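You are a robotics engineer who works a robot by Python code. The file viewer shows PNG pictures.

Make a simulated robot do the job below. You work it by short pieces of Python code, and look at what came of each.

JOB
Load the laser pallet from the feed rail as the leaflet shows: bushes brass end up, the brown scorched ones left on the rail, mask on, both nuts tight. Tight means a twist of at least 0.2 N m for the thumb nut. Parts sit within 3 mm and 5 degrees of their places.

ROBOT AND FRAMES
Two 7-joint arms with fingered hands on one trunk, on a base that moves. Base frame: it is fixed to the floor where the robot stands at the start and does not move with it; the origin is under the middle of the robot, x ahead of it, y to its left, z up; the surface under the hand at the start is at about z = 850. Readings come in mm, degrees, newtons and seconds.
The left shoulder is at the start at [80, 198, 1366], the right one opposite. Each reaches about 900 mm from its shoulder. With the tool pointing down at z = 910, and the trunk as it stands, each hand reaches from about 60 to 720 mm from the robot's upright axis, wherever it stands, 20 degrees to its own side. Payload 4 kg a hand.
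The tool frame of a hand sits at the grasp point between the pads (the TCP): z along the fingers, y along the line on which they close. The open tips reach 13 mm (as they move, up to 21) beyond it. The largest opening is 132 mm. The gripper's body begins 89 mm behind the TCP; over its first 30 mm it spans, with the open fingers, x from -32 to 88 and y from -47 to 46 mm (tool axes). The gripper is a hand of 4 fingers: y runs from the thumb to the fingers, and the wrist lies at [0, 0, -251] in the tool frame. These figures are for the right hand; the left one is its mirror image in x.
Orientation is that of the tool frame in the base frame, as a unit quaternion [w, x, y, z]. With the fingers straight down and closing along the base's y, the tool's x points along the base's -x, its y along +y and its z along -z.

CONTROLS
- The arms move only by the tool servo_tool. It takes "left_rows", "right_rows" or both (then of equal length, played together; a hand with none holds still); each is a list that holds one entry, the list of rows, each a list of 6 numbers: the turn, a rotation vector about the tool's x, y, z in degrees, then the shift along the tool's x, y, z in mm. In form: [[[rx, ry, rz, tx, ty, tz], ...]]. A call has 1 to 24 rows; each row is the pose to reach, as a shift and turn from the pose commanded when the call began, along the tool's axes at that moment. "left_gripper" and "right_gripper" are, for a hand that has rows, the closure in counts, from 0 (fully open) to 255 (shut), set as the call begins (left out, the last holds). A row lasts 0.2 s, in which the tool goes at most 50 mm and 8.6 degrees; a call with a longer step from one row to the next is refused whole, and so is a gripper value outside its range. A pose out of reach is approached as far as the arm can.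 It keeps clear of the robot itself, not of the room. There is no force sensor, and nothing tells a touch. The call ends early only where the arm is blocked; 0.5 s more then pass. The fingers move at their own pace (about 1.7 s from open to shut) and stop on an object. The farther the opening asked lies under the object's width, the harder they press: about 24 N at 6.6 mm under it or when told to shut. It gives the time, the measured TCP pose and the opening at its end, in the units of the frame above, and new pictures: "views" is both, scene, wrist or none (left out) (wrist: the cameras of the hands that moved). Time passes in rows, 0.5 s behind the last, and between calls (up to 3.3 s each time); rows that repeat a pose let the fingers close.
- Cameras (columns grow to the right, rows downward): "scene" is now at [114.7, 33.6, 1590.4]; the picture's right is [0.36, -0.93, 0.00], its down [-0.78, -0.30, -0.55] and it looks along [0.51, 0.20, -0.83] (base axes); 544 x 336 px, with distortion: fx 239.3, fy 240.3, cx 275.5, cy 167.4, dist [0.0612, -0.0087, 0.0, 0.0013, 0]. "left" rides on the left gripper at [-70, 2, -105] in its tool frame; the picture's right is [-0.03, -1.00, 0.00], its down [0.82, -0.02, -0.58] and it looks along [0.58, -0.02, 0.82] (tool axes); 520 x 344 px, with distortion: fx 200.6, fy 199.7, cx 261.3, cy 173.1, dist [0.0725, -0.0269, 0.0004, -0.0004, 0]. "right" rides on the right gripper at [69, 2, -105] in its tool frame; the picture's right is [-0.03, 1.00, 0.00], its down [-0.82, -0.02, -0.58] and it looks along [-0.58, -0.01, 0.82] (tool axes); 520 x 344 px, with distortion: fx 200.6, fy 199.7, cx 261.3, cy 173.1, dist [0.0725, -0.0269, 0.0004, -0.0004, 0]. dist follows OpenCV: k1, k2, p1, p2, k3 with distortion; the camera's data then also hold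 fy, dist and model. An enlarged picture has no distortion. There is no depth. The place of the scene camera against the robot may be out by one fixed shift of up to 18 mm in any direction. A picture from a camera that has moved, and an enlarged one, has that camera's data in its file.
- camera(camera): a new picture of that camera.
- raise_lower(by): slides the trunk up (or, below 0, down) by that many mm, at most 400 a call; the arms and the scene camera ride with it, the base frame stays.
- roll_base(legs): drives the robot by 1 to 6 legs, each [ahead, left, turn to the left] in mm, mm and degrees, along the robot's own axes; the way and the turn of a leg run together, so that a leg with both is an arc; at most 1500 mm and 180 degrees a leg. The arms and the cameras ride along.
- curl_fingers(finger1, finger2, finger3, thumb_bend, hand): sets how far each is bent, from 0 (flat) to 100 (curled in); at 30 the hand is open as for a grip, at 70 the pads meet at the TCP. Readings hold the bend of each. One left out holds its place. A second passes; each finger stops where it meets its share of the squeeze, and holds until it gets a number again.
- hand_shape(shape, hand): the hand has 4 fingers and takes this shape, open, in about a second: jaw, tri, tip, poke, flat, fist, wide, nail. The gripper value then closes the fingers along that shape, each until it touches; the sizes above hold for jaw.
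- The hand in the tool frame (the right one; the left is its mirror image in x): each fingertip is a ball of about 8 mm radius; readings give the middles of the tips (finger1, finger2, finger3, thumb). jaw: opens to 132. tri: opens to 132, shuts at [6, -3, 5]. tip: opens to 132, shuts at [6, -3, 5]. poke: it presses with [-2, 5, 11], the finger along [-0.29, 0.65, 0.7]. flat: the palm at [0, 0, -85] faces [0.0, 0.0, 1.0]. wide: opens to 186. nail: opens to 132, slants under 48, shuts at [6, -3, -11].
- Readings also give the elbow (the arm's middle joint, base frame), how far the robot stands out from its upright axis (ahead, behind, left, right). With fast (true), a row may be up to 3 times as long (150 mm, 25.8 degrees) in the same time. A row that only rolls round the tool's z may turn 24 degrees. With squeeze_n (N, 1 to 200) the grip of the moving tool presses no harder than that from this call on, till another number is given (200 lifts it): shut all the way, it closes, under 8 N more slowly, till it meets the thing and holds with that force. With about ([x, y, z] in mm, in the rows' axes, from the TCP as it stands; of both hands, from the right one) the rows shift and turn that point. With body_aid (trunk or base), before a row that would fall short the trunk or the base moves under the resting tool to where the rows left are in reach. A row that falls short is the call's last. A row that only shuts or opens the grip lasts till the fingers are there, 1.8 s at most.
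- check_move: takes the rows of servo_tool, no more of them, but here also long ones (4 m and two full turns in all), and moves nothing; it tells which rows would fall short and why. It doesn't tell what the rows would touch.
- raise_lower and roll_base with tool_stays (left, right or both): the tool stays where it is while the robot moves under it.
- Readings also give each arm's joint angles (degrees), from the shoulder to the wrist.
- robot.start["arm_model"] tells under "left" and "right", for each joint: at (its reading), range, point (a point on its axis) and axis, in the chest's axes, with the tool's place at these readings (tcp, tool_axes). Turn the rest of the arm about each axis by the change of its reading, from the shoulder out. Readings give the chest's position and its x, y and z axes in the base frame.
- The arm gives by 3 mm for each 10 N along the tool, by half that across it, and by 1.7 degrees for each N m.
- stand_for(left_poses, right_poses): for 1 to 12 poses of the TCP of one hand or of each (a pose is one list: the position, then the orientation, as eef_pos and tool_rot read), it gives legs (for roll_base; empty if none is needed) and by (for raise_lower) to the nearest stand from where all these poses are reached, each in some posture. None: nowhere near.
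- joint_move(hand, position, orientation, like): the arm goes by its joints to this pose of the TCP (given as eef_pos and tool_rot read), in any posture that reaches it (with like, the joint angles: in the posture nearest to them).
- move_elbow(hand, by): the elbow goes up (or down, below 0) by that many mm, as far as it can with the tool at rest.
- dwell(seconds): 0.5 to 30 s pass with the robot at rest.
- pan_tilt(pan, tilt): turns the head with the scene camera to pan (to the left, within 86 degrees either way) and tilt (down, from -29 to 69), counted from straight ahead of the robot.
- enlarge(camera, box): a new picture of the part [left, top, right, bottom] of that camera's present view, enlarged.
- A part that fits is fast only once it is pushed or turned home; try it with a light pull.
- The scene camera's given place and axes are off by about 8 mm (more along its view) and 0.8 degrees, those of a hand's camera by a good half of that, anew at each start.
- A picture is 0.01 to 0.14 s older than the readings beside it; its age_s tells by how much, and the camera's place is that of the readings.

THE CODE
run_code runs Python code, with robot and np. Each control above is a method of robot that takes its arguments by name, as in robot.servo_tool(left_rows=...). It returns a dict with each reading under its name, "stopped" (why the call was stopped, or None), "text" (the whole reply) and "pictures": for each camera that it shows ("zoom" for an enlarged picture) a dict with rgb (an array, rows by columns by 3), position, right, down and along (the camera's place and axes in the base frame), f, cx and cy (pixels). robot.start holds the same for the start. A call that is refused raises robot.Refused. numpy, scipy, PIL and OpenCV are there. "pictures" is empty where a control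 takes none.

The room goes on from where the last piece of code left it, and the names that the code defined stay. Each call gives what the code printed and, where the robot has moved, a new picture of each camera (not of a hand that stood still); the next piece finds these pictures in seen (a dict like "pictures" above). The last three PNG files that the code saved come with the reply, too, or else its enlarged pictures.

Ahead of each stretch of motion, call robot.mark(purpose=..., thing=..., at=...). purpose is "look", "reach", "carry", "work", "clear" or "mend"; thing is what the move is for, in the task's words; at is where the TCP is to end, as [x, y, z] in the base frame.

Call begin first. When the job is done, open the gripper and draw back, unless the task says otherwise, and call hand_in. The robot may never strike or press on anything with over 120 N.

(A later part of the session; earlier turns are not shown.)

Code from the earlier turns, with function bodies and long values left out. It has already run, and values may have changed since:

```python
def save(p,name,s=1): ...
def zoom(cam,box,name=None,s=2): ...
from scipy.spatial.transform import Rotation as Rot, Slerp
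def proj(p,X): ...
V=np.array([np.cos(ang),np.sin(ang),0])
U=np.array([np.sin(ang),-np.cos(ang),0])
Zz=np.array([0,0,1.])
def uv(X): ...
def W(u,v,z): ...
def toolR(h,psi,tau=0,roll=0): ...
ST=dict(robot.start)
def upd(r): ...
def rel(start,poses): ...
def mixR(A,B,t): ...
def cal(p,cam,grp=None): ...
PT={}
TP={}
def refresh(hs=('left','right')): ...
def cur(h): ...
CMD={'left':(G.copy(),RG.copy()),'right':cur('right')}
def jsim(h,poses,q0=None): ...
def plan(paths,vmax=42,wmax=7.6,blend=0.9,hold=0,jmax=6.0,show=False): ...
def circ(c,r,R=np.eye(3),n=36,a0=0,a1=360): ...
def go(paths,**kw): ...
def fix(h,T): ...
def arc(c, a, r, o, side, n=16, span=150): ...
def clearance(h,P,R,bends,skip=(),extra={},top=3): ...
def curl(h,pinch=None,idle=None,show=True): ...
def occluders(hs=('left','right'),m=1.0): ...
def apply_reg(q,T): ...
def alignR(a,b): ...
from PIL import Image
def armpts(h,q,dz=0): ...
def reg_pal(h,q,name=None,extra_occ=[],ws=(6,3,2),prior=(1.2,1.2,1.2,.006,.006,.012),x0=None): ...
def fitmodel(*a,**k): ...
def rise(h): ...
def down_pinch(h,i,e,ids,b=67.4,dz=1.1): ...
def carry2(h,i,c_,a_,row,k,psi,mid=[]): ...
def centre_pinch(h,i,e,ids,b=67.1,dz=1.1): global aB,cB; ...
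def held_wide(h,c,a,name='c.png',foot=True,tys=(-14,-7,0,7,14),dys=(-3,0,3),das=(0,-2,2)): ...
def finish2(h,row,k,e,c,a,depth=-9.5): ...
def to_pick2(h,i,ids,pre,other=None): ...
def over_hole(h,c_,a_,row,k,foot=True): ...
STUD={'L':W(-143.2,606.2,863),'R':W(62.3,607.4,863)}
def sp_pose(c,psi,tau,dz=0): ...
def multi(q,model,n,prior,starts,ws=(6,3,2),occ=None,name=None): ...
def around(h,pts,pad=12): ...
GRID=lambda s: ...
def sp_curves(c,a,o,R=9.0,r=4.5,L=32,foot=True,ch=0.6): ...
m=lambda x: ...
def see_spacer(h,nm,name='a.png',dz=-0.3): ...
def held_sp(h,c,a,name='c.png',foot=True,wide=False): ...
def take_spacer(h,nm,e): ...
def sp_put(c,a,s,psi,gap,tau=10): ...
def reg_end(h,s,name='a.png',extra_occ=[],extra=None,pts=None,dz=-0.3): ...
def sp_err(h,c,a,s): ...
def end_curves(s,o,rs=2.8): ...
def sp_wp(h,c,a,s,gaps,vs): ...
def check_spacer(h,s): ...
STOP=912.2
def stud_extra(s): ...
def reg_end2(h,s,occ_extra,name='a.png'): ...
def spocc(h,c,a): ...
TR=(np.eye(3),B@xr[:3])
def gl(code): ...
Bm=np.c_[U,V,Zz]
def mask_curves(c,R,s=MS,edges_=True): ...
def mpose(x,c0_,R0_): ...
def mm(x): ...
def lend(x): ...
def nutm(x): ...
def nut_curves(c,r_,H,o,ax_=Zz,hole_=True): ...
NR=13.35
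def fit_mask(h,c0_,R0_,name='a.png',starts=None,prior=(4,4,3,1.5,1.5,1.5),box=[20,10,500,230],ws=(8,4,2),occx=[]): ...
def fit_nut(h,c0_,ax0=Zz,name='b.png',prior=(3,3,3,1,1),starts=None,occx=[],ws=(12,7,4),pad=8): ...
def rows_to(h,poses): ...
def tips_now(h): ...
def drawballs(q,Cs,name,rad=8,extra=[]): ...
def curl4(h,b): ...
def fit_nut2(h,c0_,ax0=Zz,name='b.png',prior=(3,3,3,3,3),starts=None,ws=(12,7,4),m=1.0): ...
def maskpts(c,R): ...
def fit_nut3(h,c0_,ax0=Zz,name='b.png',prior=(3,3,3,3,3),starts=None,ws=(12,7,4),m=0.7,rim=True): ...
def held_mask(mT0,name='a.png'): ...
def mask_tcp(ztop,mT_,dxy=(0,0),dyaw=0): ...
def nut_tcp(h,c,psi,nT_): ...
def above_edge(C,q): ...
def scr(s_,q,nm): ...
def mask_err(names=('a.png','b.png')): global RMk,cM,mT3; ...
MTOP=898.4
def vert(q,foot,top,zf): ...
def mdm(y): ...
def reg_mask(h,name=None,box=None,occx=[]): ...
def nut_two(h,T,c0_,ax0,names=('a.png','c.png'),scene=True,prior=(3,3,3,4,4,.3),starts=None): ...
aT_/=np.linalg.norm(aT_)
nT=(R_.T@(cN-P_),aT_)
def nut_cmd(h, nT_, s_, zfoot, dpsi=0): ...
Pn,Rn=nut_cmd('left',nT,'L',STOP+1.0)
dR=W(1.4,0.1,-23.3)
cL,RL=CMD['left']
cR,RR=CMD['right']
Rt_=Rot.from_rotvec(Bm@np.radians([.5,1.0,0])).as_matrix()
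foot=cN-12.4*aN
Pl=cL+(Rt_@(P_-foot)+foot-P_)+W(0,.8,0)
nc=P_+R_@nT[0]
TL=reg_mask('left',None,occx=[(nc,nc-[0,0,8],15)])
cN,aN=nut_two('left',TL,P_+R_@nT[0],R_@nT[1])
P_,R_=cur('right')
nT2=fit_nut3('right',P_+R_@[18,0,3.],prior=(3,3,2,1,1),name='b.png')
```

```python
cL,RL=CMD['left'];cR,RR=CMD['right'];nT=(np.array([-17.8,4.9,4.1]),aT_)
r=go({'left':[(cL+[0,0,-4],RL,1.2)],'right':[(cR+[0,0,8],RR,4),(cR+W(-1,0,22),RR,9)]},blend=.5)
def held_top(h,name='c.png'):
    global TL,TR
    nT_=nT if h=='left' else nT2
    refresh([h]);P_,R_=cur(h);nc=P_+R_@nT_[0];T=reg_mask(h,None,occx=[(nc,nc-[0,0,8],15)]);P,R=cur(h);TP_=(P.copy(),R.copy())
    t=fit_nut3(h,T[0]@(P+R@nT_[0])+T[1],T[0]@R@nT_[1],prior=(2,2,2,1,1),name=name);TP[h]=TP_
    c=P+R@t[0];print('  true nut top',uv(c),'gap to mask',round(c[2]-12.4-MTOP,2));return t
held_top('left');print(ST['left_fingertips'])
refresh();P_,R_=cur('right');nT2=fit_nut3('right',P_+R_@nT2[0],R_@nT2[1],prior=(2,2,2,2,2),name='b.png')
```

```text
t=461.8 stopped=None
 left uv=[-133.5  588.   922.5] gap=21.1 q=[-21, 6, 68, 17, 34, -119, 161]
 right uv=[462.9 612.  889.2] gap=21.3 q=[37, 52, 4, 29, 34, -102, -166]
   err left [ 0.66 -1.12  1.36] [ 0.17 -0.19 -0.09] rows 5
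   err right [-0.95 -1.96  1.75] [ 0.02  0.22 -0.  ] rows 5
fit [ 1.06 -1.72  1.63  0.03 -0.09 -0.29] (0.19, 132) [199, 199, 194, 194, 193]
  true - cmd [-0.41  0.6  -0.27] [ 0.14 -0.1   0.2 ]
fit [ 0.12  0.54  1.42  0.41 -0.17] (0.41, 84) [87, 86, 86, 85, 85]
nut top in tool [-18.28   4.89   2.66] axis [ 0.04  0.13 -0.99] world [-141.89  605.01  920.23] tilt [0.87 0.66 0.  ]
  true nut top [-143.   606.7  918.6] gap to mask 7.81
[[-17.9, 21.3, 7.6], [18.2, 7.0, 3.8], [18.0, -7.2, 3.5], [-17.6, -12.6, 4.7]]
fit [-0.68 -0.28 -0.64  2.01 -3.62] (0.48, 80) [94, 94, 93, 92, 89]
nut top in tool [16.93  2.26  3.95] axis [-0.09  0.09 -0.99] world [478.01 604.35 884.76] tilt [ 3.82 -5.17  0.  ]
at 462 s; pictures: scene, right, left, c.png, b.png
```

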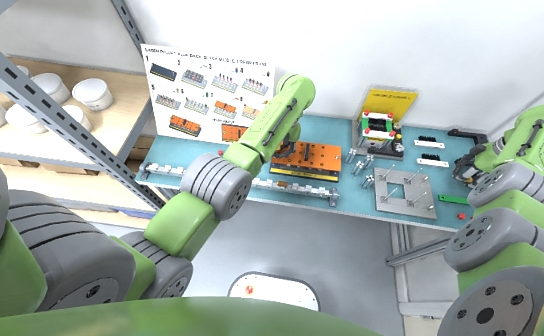

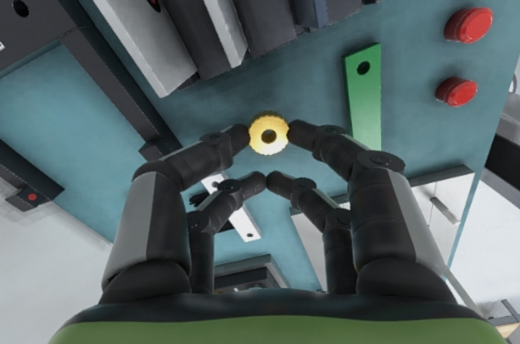

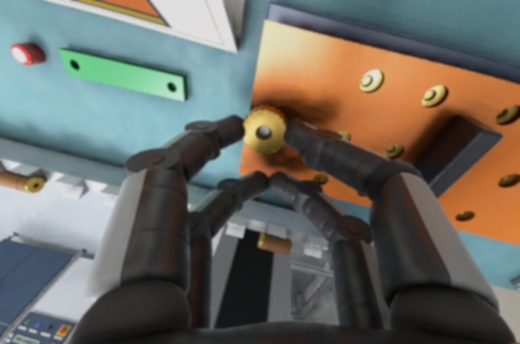

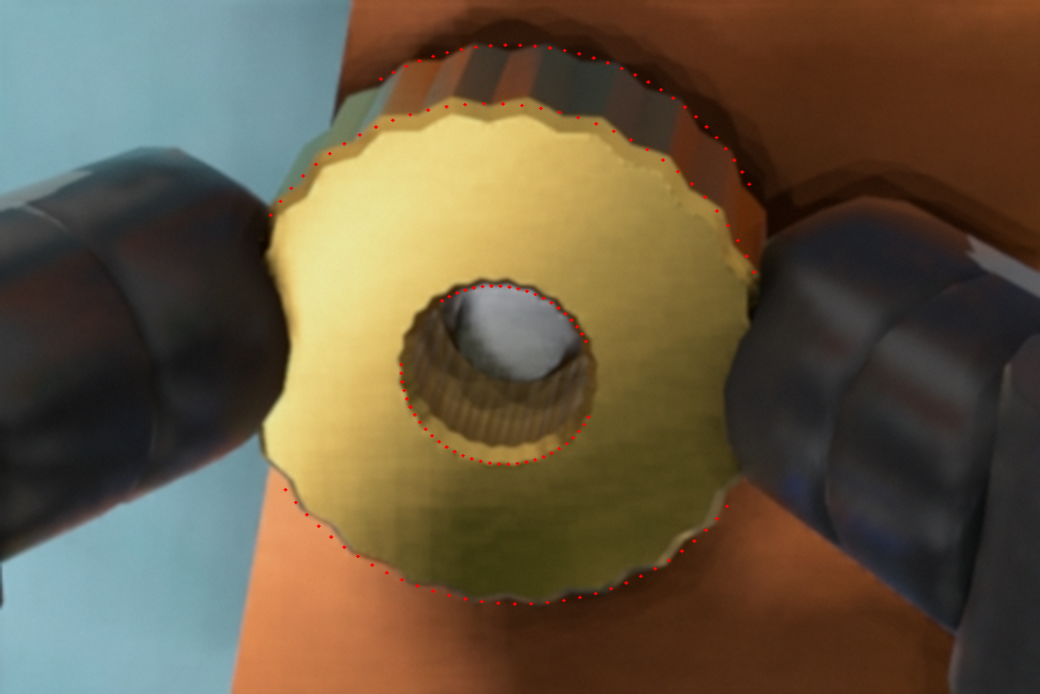

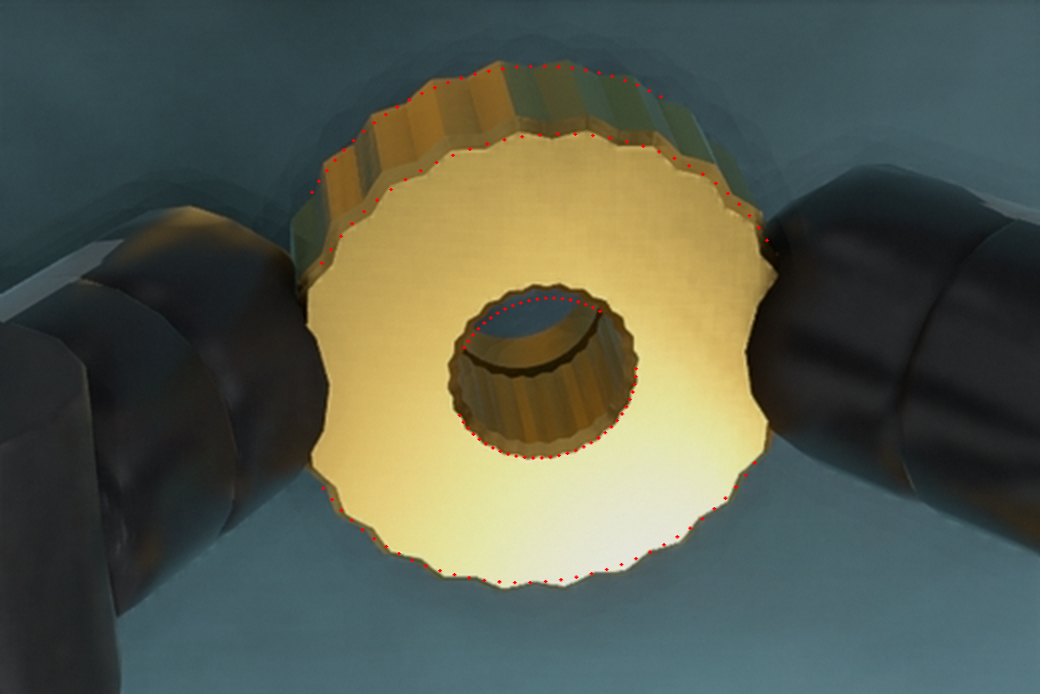

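```python
BOX={'left':[225,100,305,160],'right':[228,105,308,165]}
def snap(h): return cal(zoom(h,BOX[h]),h)
def side(qa_,qb_,name):
    f_=lambda q:np.array(Image.fromarray(q['rgb']).resize((q['rgb'].shape[1]*3//2,q['rgb'].shape[0]*3//2),Image.LANCZOS))
    A,B2=f_(qa_),f_(qb_)
    for im in(A,B2):
        for y_ in range(0,im.shape[0],50): im[y_,::4]=(255,0,0)
        for x_ in range(0,im.shape[1],50): im[::4,x_]=(255,0,0)
    Image.fromarray(np.hstack([A,B2])).save(name)
s0=snap('left')
cL,RL=CMD['left']
r=go({'left':[(cL+[0,0,-3],RL,1.2)]},blend=.5)
held_top('left',None);print(ST['left_fingertips'])
s1=snap('left');side(s0,s1,'a.png')
```

```text
t=462.8 stopped=None
 left uv=[-134.6  589.4  920.7] gap=21.0 q=[-21, 7, 68, 17, 34, -119, 161]
   err left [-0.45  0.29  2.53] [ 0.36 -0.09 -0.07] rows 4
fit [-0.48 -0.35  0.79  0.06 -0.09 -0.26] (0.19, 129) [194, 192, 189, 188, 187]
  true - cmd [0.03 0.64 1.73] [ 0.3 -0.   0.2]
fit [-0.4   0.22  1.81 -0.33 -0.22] (0.53, 90) [84, 83, 83, 80, 80]
nut top in tool [-18.06   5.52   2.35] axis [ 0.02  0.13 -0.99] world [-143.54  606.1   918.86] tilt [0.32 0.7  0.  ]
  true nut top [-143.1  606.4  918.1] gap to mask 7.26
[[-18.3, 22.6, 8.2], [18.2, 7.0, 3.8], [18.0, -7.2, 3.5], [-17.6, -12.6, 4.7]]
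at 463 s; pictures: scene, a.png
```

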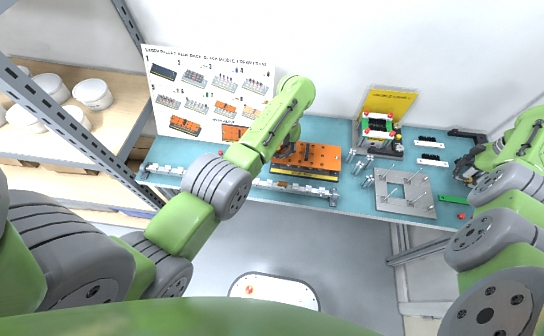

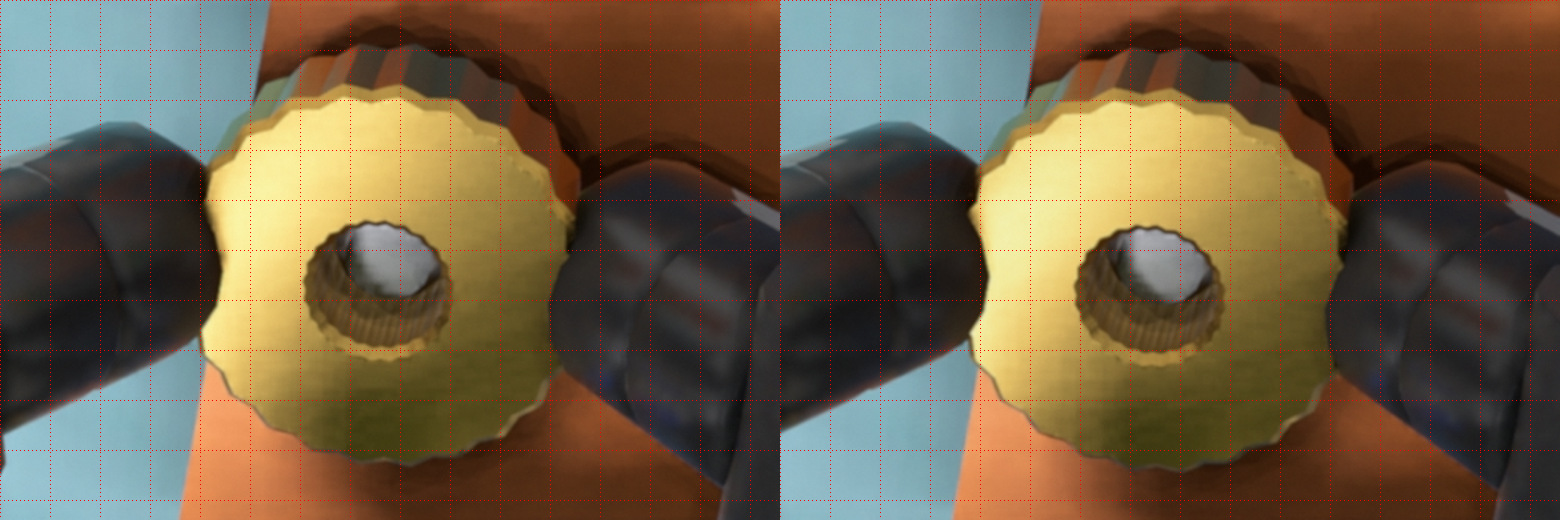

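```python
def turn_poses(h,centre,ang,dz,step,start=None,ease=True):
    # clockwise (seen from above) by ang degrees about the upright axis through centre
    P0,R0_=start or CMD[h];n=int(np.ceil(abs(ang)/step))+(1 if ease else 0)
    w=np.ones(n)
    if ease and n>3: w[0]=w[-1]=.5
    s=np.cumsum(w)/w.sum();out=[]
    for t in s:
        Rz_=Rot.from_euler('z',-ang*t,degrees=True).as_matrix();out.append((centre+Rz_@(P0-centre)+[0,0,dz*t],Rz_@R0_))
    return out
def play(ps,grip=None,**kw):
    n=len(next(iter(ps.values())));nch=int(np.ceil(n/24));cuts=np.linspace(0,n,nch+1).round().astype(int)
    for a,b in zip(cuts[:-1],cuts[1:]):
        k={h+'_rows':[rel(CMD[h],ps[h][a:b])] for h in ps}
        if grip and a==0: k.update({h+'_gripper':int(g) for h,g in grip.items()})
        r=upd(robot.servo_tool(**k,**kw))
        for h in ps: CMD[h]=ps[h][b-1]
        if r.get('stopped'): print('STOPPED',r['stopped'],r['text'][:300]);break
    refresh()
    for h in ps:
        p,R=cur(h)
        with np.printoptions(precision=2): print(h,'t',r['time_s'],'err',uv(p-CMD[h][0]),uv(np.degrees(Rot.from_matrix(R@CMD[h][1].T).as_rotvec())),'q',np.round(ST[h+'_joint angles']).astype(int).tolist(),'tips',ST[h+'_fingertips'])
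    if r.get('stopped'): raise RuntimeError('stopped')
    return r
cenL=STUD['L']-W(-.35,.6,0)
ps=turn_poses('left',cenL,310,-0.3,8.4)
qs_,es_=jsim('left',ps);print(len(ps),es_.max().round(1),qs_[::4].round().astype(int),qs_[-1].round())
print([clearance('left',P,R,[61,71,71,66],('stL','spL'),{},2) for P,R in ps[::4]])
print(robot.check_move(left_rows=rows_to('left',ps[1::2]))['text'][:300])
```

```text
38 0.1 [[ -21    6   67   18   33 -119  157]
 [ -21   -2   68   30   31 -118  122]
 [ -19   -7   67   39   31 -115   85]
 [ -15   -8   63   45   35 -113   48]
 [ -12   -4   59   47   41 -114   12]
 [ -11    4   53   45   47 -118  -20]
 [ -11   12   46   42   51 -123  -50]
 [ -13   19   39   41   54 -128  -79]
 [ -15   23   34   42   54 -134 -107]
 [ -18   23   31   47   54 -139 -134]] [ -18.   23.   30.   48.   53. -140. -138.]
[[(4.2, 'mask', 'distal'), (25.9, 'strips', 'distal')], [(4.3, 'mask', 'distal'), (25.8, 'strips', 'distal')], [(4.2, 'mask', 'distal'), (26.5, 'strips', 'distal')], [(4.2, 'mask', 'distal'), (30.3, 'strips', 'distal')], [(4.2, 'mask', 'distal'), (28.1, 'leaflet', 'DIP')], [(5.2, 'mask', 'distal'), (24.6, 'leaflet', 'distal')], [(5.3, 'mask', 'distal'), (17.2, 'leaflet', 'DIP')], [(3.9, 'mask', 'distal'), (26.3, 'leaflet', 'PIP')], [(4.1, 'mask', 'distal'), (27.3, 'strips', 'distal')], [(4.0, 'mask', 'distal'), (26.6, 'strips', 'distal')]]
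left hand would fall short: row 11, 12, 13, 14, 15, 16, 17, 18, 19 (row 11: joint 4, 7 at its end (1 is at the shoulder); short by 3.0 mm and 160.0 degrees; another posture of the arm reaches the last pose; with body_aid the robot looks for a place from which the rows are in reach)
left fingertips a
at 463 s; pictures: scene
```

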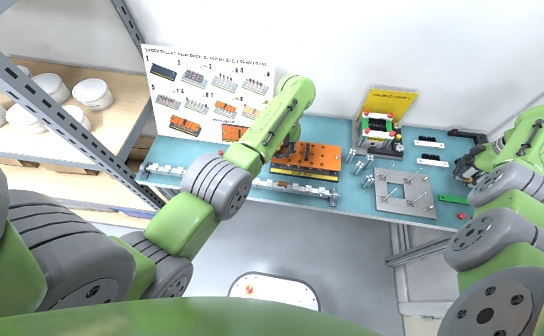

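```python
def rel(start,poses):
    p0,R0=start;out=[];last=np.zeros(3)
    for p,R in poses:
        v=np.degrees(Rot.from_matrix(R0.T@R).as_rotvec());m=np.linalg.norm(v)
        if m>1e-6: v=min((v/m*(m+k) for k in(0,-360,360)),key=lambda w:np.linalg.norm(w-last))
        last=v;out.append([float(x) for x in np.r_[v,R0.T@(p-p0)]])
    return out
t_=robot.check_move(left_rows=rows_to('left',ps[1::2]))['text'];print(t_[:200]);assert t_.startswith('every')
robot.mark(purpose='work',thing='left thumb nut',at=[float(x) for x in ps[-1][0]])
r=play({'left':ps})
held_top('left',None)
s2=snap('left');side(s1,s2,'a.png')
```

```text
every row is in reach
left fingertips at the last pose, as now bent (base frame): [[533.0, 294.0, 914.0], [540.0, 255.0, 916.0], [553.0, 251.0, 914.0], [568.0, 284.0, 912.0]]
left t 471.3 err [0.17 0.4  0.63] [-0.02  0.18 -0.16] q [-18, 21, 35, 43, 52, -137, -140] tips [[-18.3, 22.6, 8.2], [18.2, 7.0, 3.8], [18.0, -7.2, 3.5], [-17.6, -12.6, 4.7]]
fit [ 0.14 -0.35  0.32  0.02 -0.04  0.13] (0.21, 51) [78, 77, 77, 76, 76]
  true - cmd [0.03 0.75 0.31] [-0.05  0.22 -0.29]
fit [-0.41 -0.27  1.62  0.15 -0.98] (0.57, 77) [76, 75, 74, 71, 70]
nut top in tool [-17.99   5.57   2.56] axis [ 0.02  0.14 -0.99] world [-142.98  605.87  916.43] tilt [-0.46  0.08  0.  ]
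  true nut top [-143.1  606.3  916.1] gap to mask 5.33
at 471 s; pictures: scene, left, a.png
```

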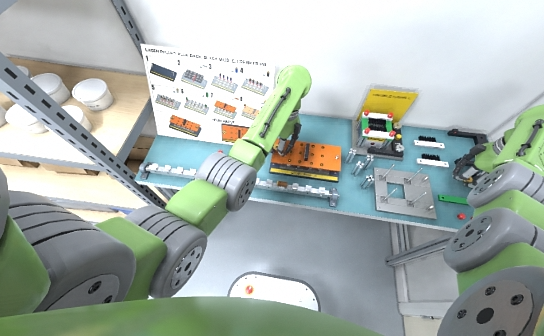

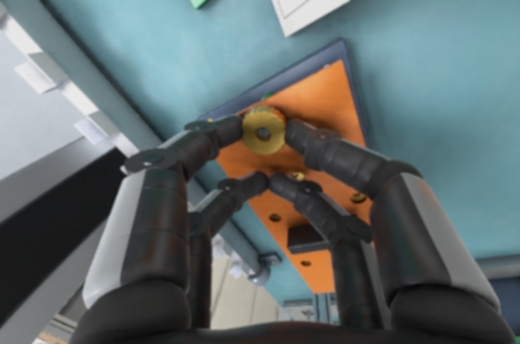

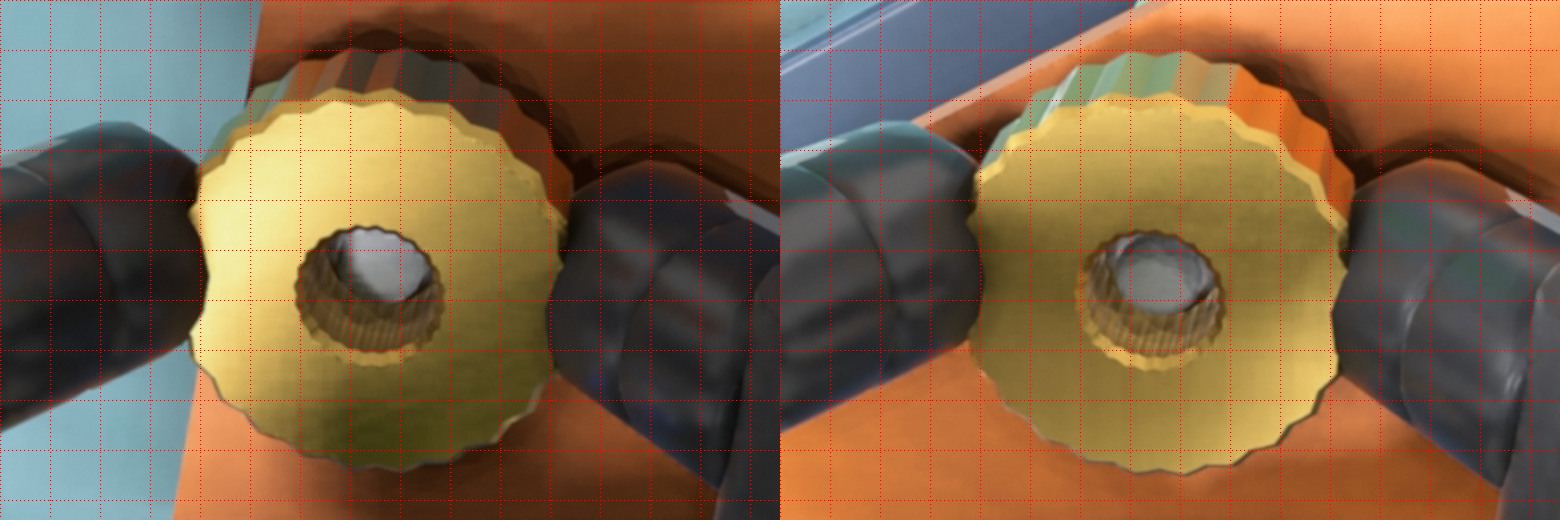

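```python
curl('left',57.5,88)
refresh();P_,R_=cur('left');print(uv(P_-CMD['left'][0]))
s3=snap('left');side(s2,s3,'a.png')
zoom('left',[150,90,390,270],'b.png')
p_=cal(robot.camera(camera='scene')['pictures']['scene'],'scene')
px1=proj(p_,STUD['L']+[0,0,65])[0];zoom('scene',[px1[0]-30,px1[1]-19,px1[0]+30,px1[1]+19],'c.png')
```

```text
curl left None [57.0, 72.0, 72.0, 56.0] [[-17.7, 29.6, 5.9], [18.1, 4.9, 3.0], [18.6, -4.7, 3.3], [-18.2, -29.4, 4.9]]
[-0.5  0.5  0.5]
at 472 s; pictures: scene, left, a.png, b.png, c.png
```

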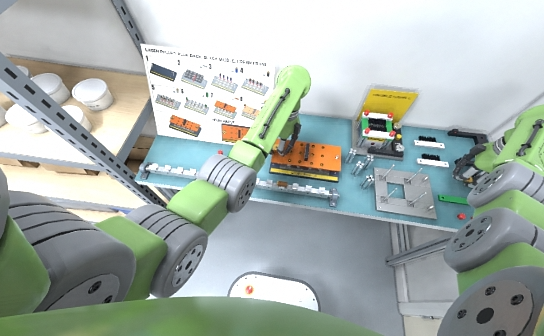

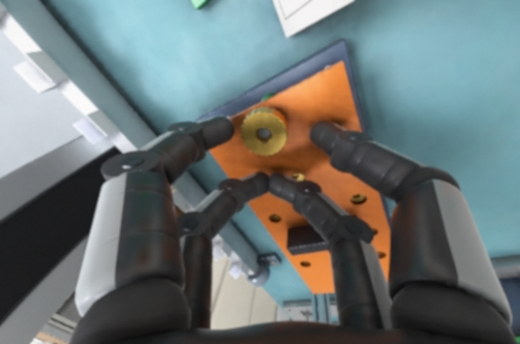

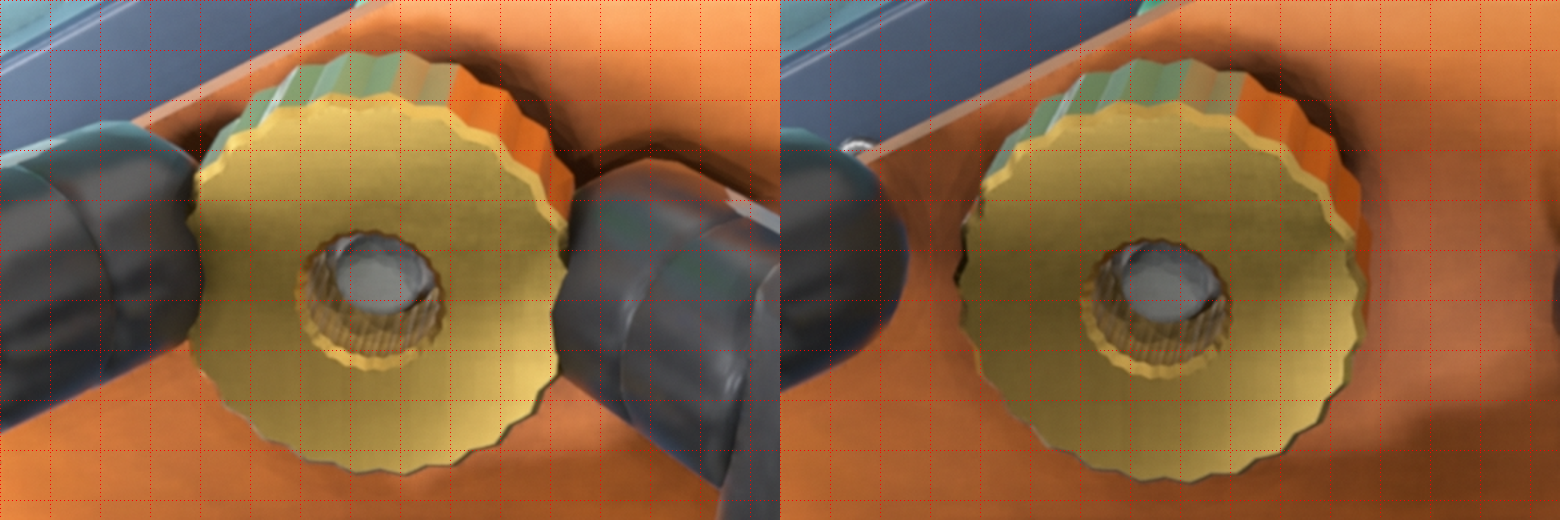

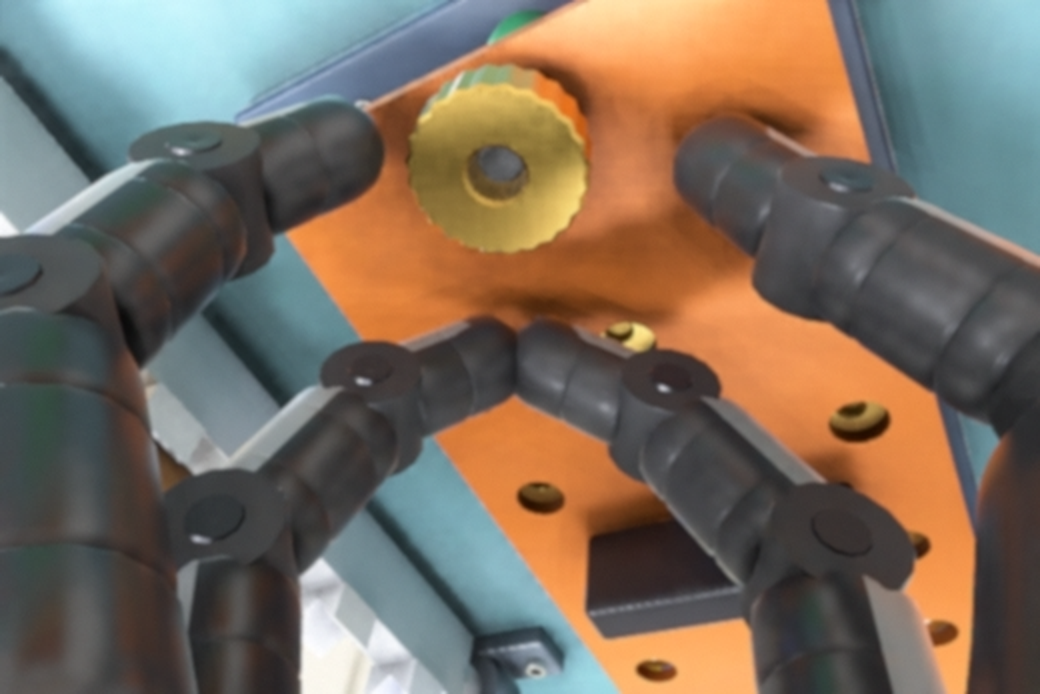

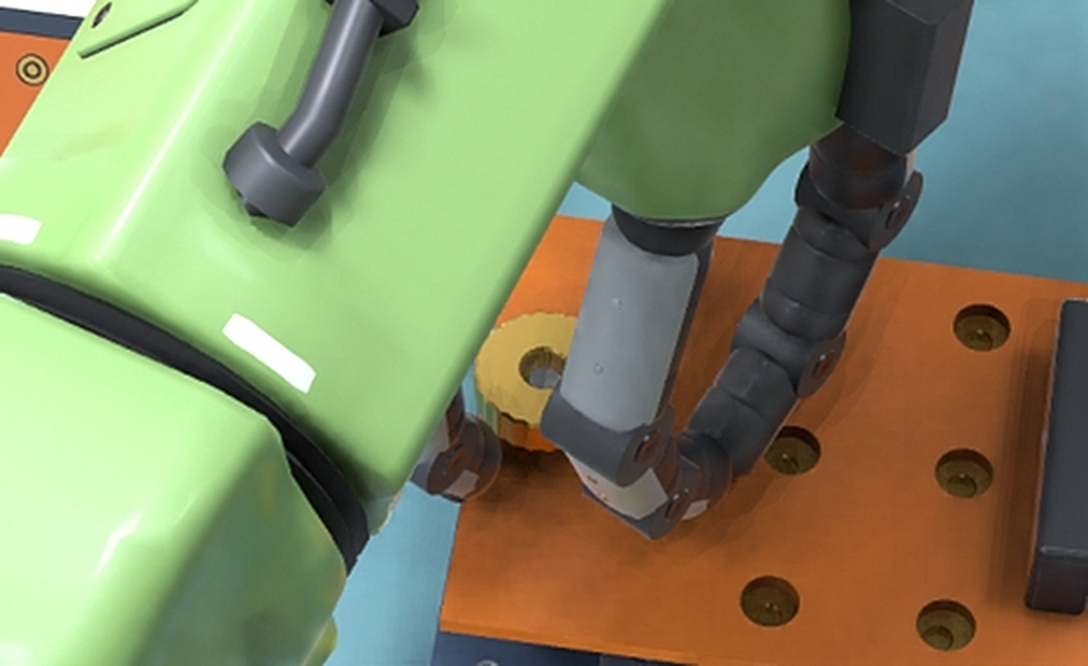

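```python
def psi_of(h,R):
    c=(-R[:,0] if h=='left' else R[:,0]);return np.degrees(np.arctan2(-c@U,c@V))
def sm(t): t=np.clip(t,0,1);return t*t*(3-2*t)
def back_poses(h,centre,dpsi,n,zend,off_end=(0,0,0),tau=0,hop=3,bl=.35,start=None):
    # anticlockwise by dpsi; ends with the tool point off_end on the upright axis through centre, TCP height zend
    P0,R0_=start or CMD[h];Ru=toolR(h,psi_of(h,R0_),tau);Pu=centre-Ru@np.array(off_end,float);Pu[2]=zend
    w=np.ones(n);w[[0,-1]]=.35;w[[1,-2]]=.75;s=np.cumsum(w)/w.sum();out=[]
    for i,t in enumerate(s):
        u_=(i+1)/n;b=sm(u_/bl);Rz_=Rot.from_euler('z',dpsi*t,degrees=True).as_matrix();P=P0+(Pu-P0)*b
        P=centre+Rz_@(P-centre);P[2]=P0[2]+(zend-P0[2])*sm(u_)+hop*min(sm(u_*n/2),sm((1-u_)*n/3))
        out.append((P,Rz_@mixR(R0_,Ru,b)))
    return out
cR,RR=CMD['right'];nT2=(np.array([17.6,2.3,4.1]),np.array([-.04,.10,-.994]))
offR=np.array([-.6,.3,.2])
Pr,Rr=nut_tcp('right',np.r_[STUD['R'][:2],931.5],298,nT2);Pr=Pr-Bm@offR
wr=[(cR+W(-3,0,45),RR,22),(cR+W(-25,-4,110),RR),(W(300,580,1012),toolR('right',268,0)),(Pr+W(55,-5,62),Rr),(Pr+W(0,0,24),Rr,30),(Pr,Rr,12)]
pr=plan({'right':wr},show=True)['right']
print(psi_of('left',CMD['left'][1]))
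pl_=back_poses('left',cenL,318,len(pr),916.3)
qs_,es_=jsim('left',pl_);print(len(pl_),es_.max().round(1),qs_[-1].round(),qs_.min(0).round(),qs_.max(0).round())
print([clearance('left',P,R,[57]*4,('stL','spL'),{},1)[0][:2] for P,R in pl_[::3]])
print([clearance('right',P,R,[62,71,71,64],(),{},1)[0][:2] for P,R in pr])
def armdist(pl_,pr):
    ql,qr=jsim('left',pl_)[0],jsim('right',pr)[0]
    def da(k,q):
        X=armpts(k,q)[2:];return np.vstack([np.linspace(a,b,8) for a,b in zip(X[:-1],X[1:])])
    return np.round([np.linalg.norm(da('left',a)[:,None]-da('right',b)[None],axis=2).min() for a,b in zip(ql,qr)]).astype(int)
print(armdist(pl_,pr))
print(robot.check_move(left_rows=rows_to('left',pl_[1::2]+[pl_[-1]]),right_rows=rows_to('right',pr[1::2]+[pr[-1]]))['text'][:300])
```

```text
right rows 21 ik err 0.2 qend [  -8   12   43   50   57 -143 -143] min [  -8    4    3   28   33 -158 -166] max [  37   53   62   50   68 -101 -136]
60.39140822768997
21 0.1 [ -16.    3.   73.   14.   35. -109.  160.] [ -18.    3.   33.   14.   35. -138. -133.] [ -15.   21.   73.   47.   53. -109.  160.]
[(3.6, 'mask'), (7.5, 'mask'), (9.0, 'mask'), (8.6, 'mask'), (8.3, 'mask'), (8.0, 'mask'), (7.1, 'mask')]
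[(9.7, 'cards'), (12.3, 'cards'), (19.5, 'cards'), (34.2, 'cards'), (53.3, 'cards'), (74.6, 'cards'), (94.0, 'jig2'), (75.8, 'jig2'), (59.8, 'jig2'), (52.8, 'jig2'), (57.4, 'jig2'), (54.2, 'jig3'), (52.0, 'jig3'), (53.2, 'jig3'), (66.8, 'sample'), (65.5, 'P1'), (52.7, 'P1'), (36.2, 'stR'), (25.3, 'stR'), (16.2, 'stR'), (14.4, 'stR')]
[437 435 435 433 430 424 414 404 396 388 385 382 359 320 279 241 216 195 191 191 191]
every row is in reach
left fingertips at the last pose, as now bent (base frame): [[551.0, 323.0, 911.0], [533.0, 284.0, 914.0], [539.0, 275.0, 914.0], [583.0, 274.0, 912.0]]
right fingertips at the last pose, as now bent (base frame): [[591.0, 77.0, 931.0], [576.0, 112.0, 935.0], [587.0, 122.0, 933
at 472 s; pictures: scene
```

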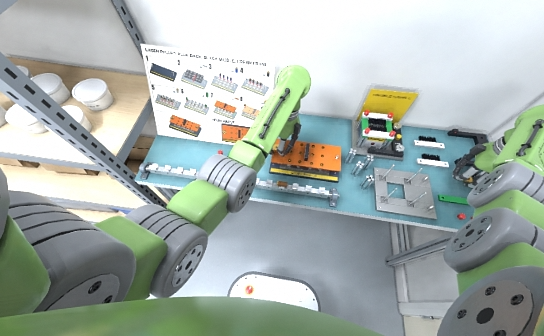

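```python
Pr,Rr=nut_tcp('right',np.r_[STUD['R'][:2],931.5],316,nT2);Pr=Pr-Bm@offR
wr=[(cR+W(-3,0,45),RR,22),(cR+W(-25,-4,110),RR),(W(300,580,1012),toolR('right',274,0)),(Pr+W(55,-5,62),Rr),(Pr+W(0,0,24),Rr,30),(Pr,Rr,12)]
pr=plan({'right':wr},show=True)['right'];pl_=back_poses('left',cenL,318,len(pr),916.3)
print(min(clearance('right',P,R,[62,71,71,64],(),{},1)[0] for P,R in pr[1:]),armdist(pl_,pr).min())
robot.mark(purpose='carry',thing='right thumb nut (right hand); the left hand winds back for its next turn',at=[float(x) for x in Pr])
r=play({'left':pl_,'right':pr},grip={'left':196},fast=True)
TL=reg_mask('left',None,occx=[(np.r_[STUD['L'][:2],915],np.r_[STUD['L'][:2],905],15)])
P_,R_=cur('left');print('stud axis in left tool',R_.T@(np.r_[STUD['L'][:2],P_[2]]-P_),'TCP z',P_[2])
P_,R_=cur('right');nc=P_+R_@nT2[0];TR=reg_mask('right','a.png',occx=[(nc,nc-[0,0,8],15)])
P_,R_=cur('right');cN2,aN2=nut_two('right',TR,P_+R_@nT2[0],R_@nT2[1])
s4=snap('left');save(s4,'b.png',2)
```

```text
right rows 22 ik err 0.2 qend [  -9   12   39   55   58 -147 -158] min [  -9    3    3   28   33 -162 -166] max [  37   53   60   55   70 -101 -142]
(12.3, 'cards', 'DIP') 185
left t 478.1 err [-1.25  0.25  0.62] [ 0.1  -0.08  0.14] q [-16, 4, 73, 13, 35, -109, 159] tips [[-18.0, 28.4, 5.8], [18.9, 28.9, 5.0], [17.9, -29.4, 4.7], [-18.2, -29.4, 4.9]]
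right t 478.1 err [-0.78  0.12  0.97] [ 0.18 -0.02 -0.18] q [-9, 10, 43, 52, 56, -145, -159] tips [[18.1, 20.3, 6.9], [-18.3, 6.5, 2.3], [-17.8, -6.9, 3.7], [18.5, -16.0, 3.3]]
fit [ 0.52 -0.51  0.65 -0.03  0.09 -0.2 ] (0.25, 135) [196, 191, 190, 189, 189]
  true - cmd [-1.77  0.75 -0.03] [ 0.13 -0.16  0.35]
stud axis in left tool [ 0.6 -1.3  0. ] TCP z 916.2664386842256
fit [-1.73 -0.58  0.97 -0.01  0.1  -0.07] (0.16, 67) [115, 112, 109, 108, 107]
  true - cmd [0.95 0.71 0.  ] [ 0.19 -0.12 -0.11]
  true - cmd [0.95 0.71 0.  ] [ 0.19 -0.12 -0.11]
nut top [ 63.45 607.42 931.51] foot - stud [1.5  0.13 6.92] tilt [ 0.53 -1.59  0.  ] r 13.21 res 0.54 141 | in tool [17.03  2.27  3.97] [-0.06  0.09 -0.99]
at 478 s; pictures: scene, right, left, a.png, c.png, b.png
```

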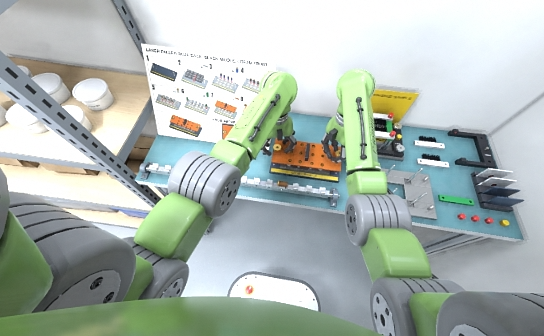

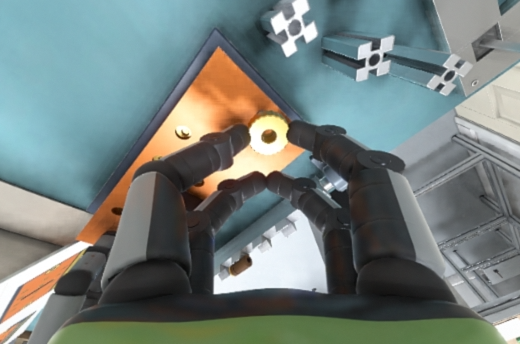

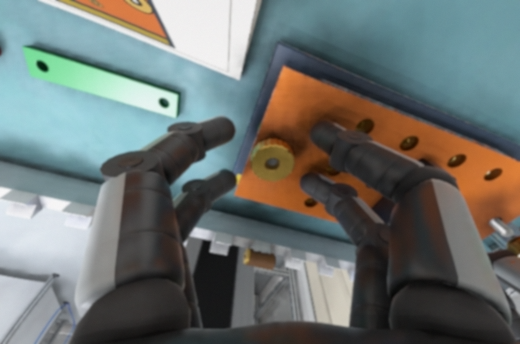

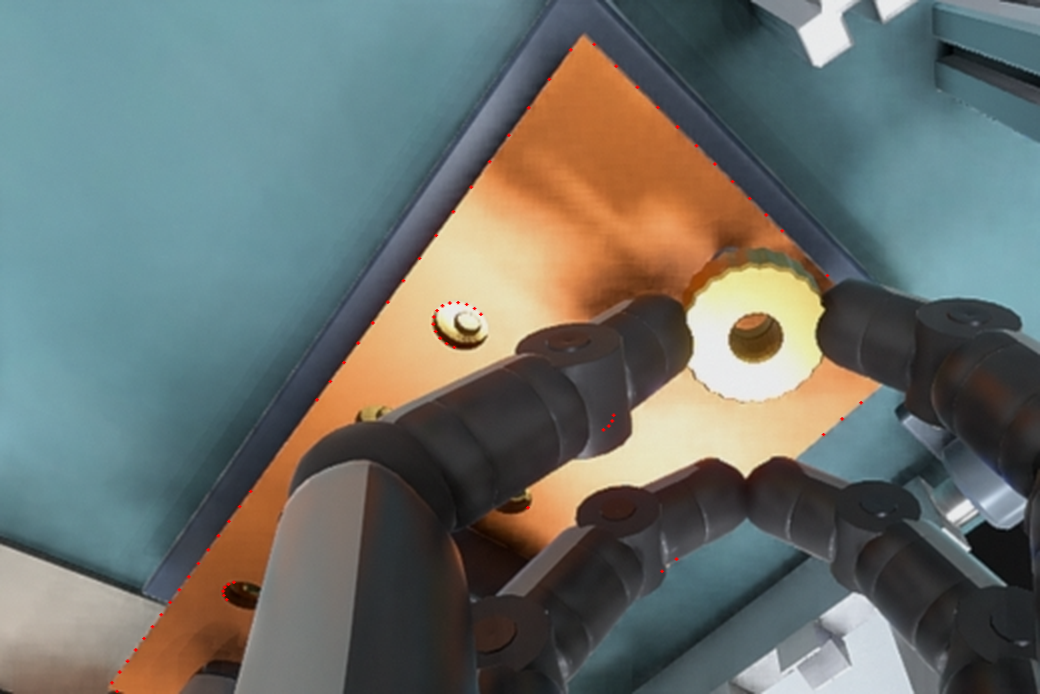

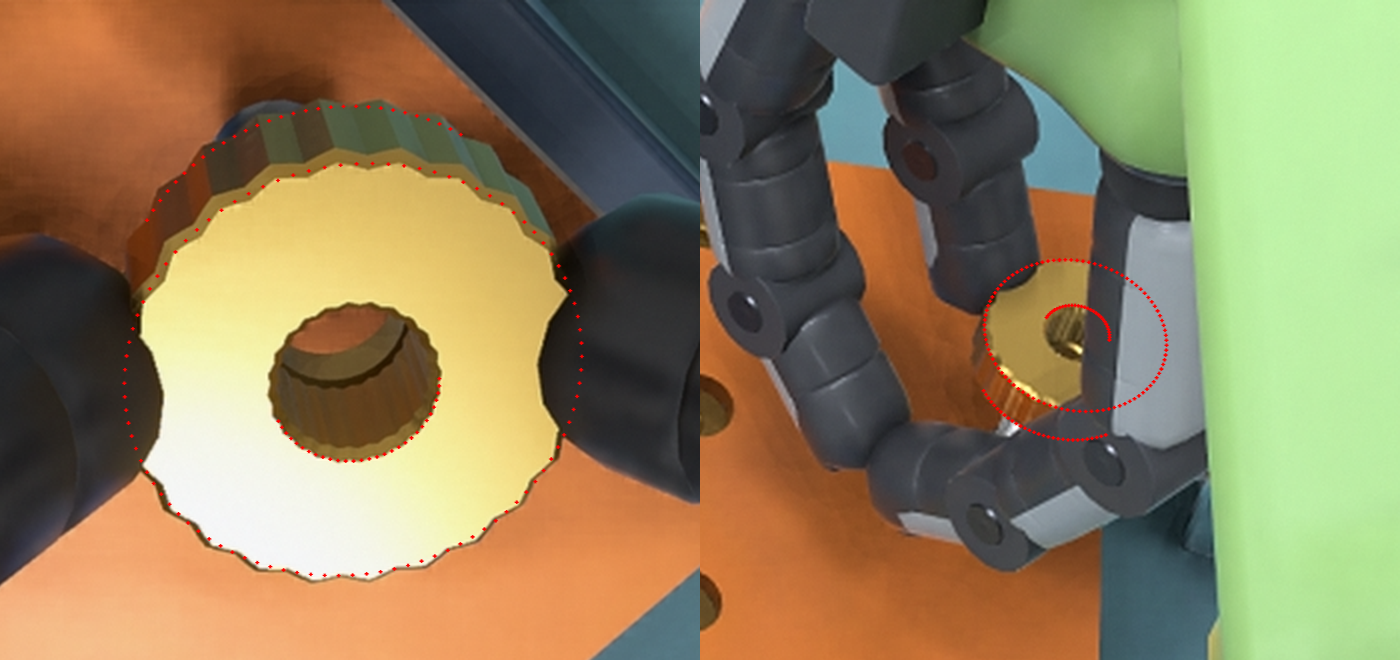

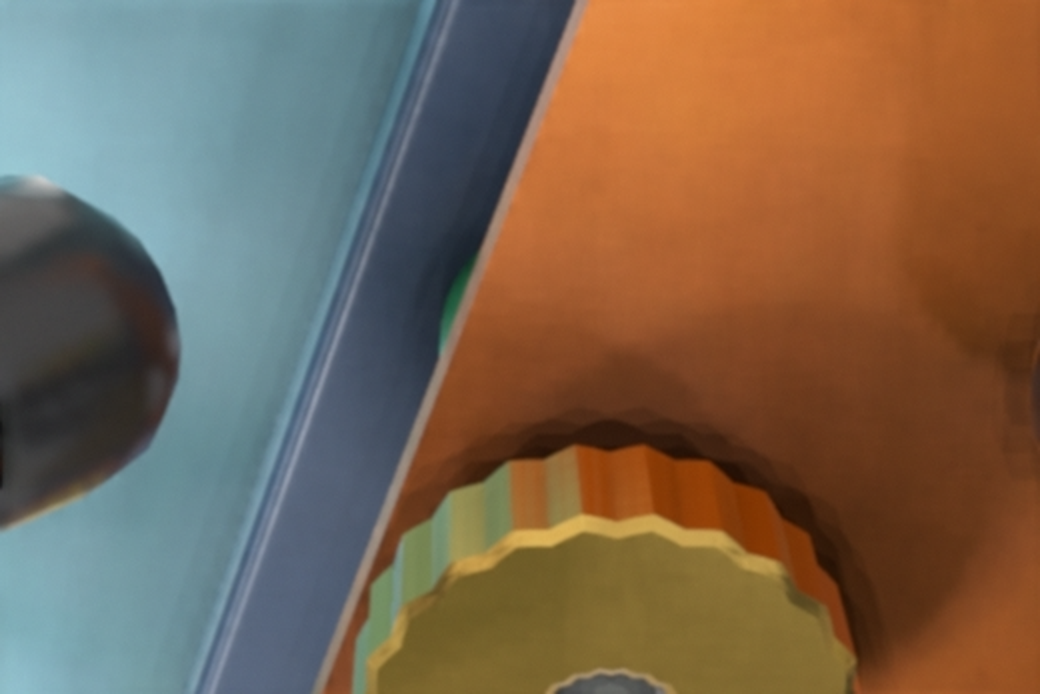

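```python
def nut_on(h,s_,z0,name='a.png',T=None):
    S=STUD[s_][:2];T=T or reg_mask(h,None,occx=[(np.r_[S,z0],np.r_[S,z0-8],15)]);P,R=cur(h);TP_=(P.copy(),R.copy())
    c0_=np.r_[S,z0];q=apply_reg(around(h,[T[0]@(c0_+Bm@[a_,b_,0])+T[1] for a_ in(-13,13) for b_ in(-13,13)],4),T);TP[h]=TP_;o=q['position'];occ=occluders([h],.7)
    def md(x):
        c=c0_+Bm@x[:3];tip=np.r_[S,STOP]+Bm@[x[0],x[1],0]
        return [circ(c,NR,n=96),arc(c+[0,0,.5],Zz,4.85,o,-1,n=30,span=160),arc(c-[0,0,7.95],Zz,NR,o,1,n=30,span=90),arc(tip,Zz,2.93,o,-1,n=24,span=200)]
    x=multi(q,md,3,[.5,.5,3],[np.array([a_,b_,c_]) for a_ in(-.5,.5) for b_ in(-.5,.5) for c_ in(-1.2,0,1.2)],ws=(10,6,4),occ=occ,name=name)
    c=c0_+Bm@x;nut_on.q=q
    with np.printoptions(precision=2): print(' ',s_,'nut rim z',round(c[2],2),'in tool',R.T@(c-P),'TCP z',round(P[2],2))
    return c
cNL=nut_on('left','L',915.7,'a.png',TL and None)
P_,R_=cur('left');cL,RL=CMD['left'];dL=(cNL-P_)*[1,1,0];print(uv(dL))
aT2=np.array([-.05,.09,-.995]);nT2=(np.array([17.1,2.3,4.0]),aT2/np.linalg.norm(aT2))
P_,R_=cur('right');nc=P_+R_@nT2[0];TR=reg_mask('right',None,occx=[(nc,nc-[0,0,8],15)])
Pr,Rr=nut_cmd('right',nT2,'R',STOP+1.0);print(uv(Pr-CMD['right'][0]))
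pr=plan({'right':[(Pr,Rr,1.6)]},wmax=1.5)['right'];pr+=[pr[-1]]*max(0,8-len(pr));print(len(pr))
pl_=[(cL+dL*.8,RL)]*len(pr)
```

```text
fit [ 0.18 -0.51  0.99  0.15  0.15 -0.2 ] (0.27, 136) [195, 192, 192, 191, 189]
  true - cmd [-1.43  0.75 -0.37] [-0.05 -0.23  0.35]
fit [ 0.34 -0.07  0.3 ] (0.52, 117) [116, 112, 110, 110, 110]
  L nut rim z 916.0 in tool [ 0.66 -1.27 -0.06] TCP z 915.93
[ 1.4 -0.2  0. ]
fit [-1.72 -0.58  0.98 -0.01  0.09 -0.07] (0.17, 65) [112, 108, 107, 104, 104]
  true - cmd [ 0.94  0.71 -0.01] [ 0.19 -0.12 -0.11]
[-1.1 -0.  -5.6]
8
at 478 s; pictures: a.png
```

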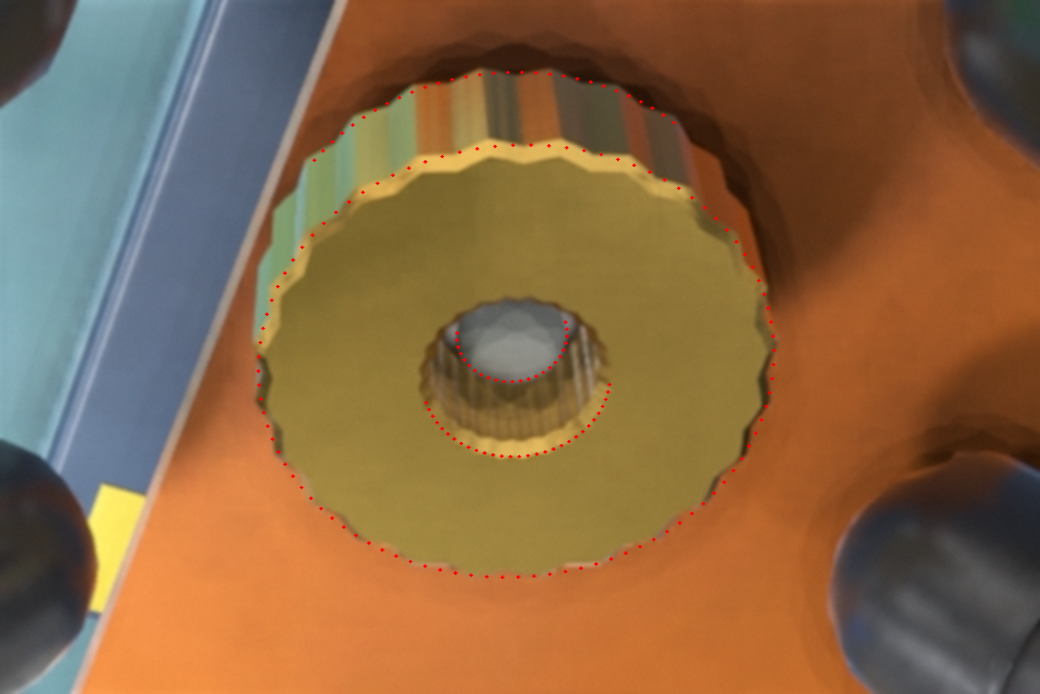

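```python
robot.mark(purpose='work',thing='left thumb nut (left hand); right thumb nut onto its stud (right hand)',at=[float(x) for x in pl_[-1][0]])
r=play({'left':pl_,'right':pr},grip={'left':255})
BOX2={'left':[228,133,308,187],'right':[226,133,306,187]}
snap2=lambda h:cal(zoom(h,BOX2[h]),h)
cNL=nut_on('left','L',916,None);s4=snap2('left');save(s4,'b.png',2)
P_,R_=cur('right');nc=P_+R_@nT2[0];TR=reg_mask('right',None,occx=[(nc,nc-[0,0,8],15)])
P_,R_=cur('right');cN2,aN2=nut_two('right',TR,P_+R_@nT2[0],R_@nT2[1])
```

```text
left t 480.3 err [-1.92  1.18 -0.36] [ 0.1  -0.13  0.02] q [-16, 4, 73, 13, 35, -109, 159] tips [[-18.5, 6.1, 5.6], [18.6, 8.6, 5.0], [17.8, -9.2, 5.6], [-18.8, -6.5, 5.9]]
right t 480.3 err [-0.61  0.27  2.28] [-0.    0.06 -0.27] q [-9, 11, 42, 52, 56, -144, -160] tips [[18.1, 20.3, 6.9], [-18.3, 6.5, 2.3], [-17.8, -6.9, 3.7], [18.5, -16.0, 3.3]]
fit [-0.62 -0.27  0.5   0.1   0.13 -0.34] (0.23, 130) [185, 185, 183, 182, 181]
  true - cmd [-1.3   1.44 -0.87] [ 0.01 -0.26  0.36]
fit [ 0.25 -0.05  0.07] (0.4, 77) [90, 89, 88, 84, 82]
  L nut rim z 916.07 in tool [ 0.7   0.17 -0.63] TCP z 915.43
fit [-0.94 -0.88  2.36 -0.08  0.1  -0.16] (0.15, 72) [115, 114, 112, 112, 112]
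  true - cmd [ 0.34  1.15 -0.08] [ 0.08 -0.03 -0.1 ]
  true - cmd [ 0.34  1.15 -0.08] [ 0.08 -0.03 -0.1 ]
nut top [ 61.67 607.86 925.69] foot - stud [-0.52  0.58  1.09] tilt [ 0.56 -0.47  0.  ] r 13.21 res 0.49 146 | in tool [17.1   2.29  3.8 ] [-0.07  0.09 -0.99]
at 480 s; pictures: scene, right, left, b.png, c.png
```

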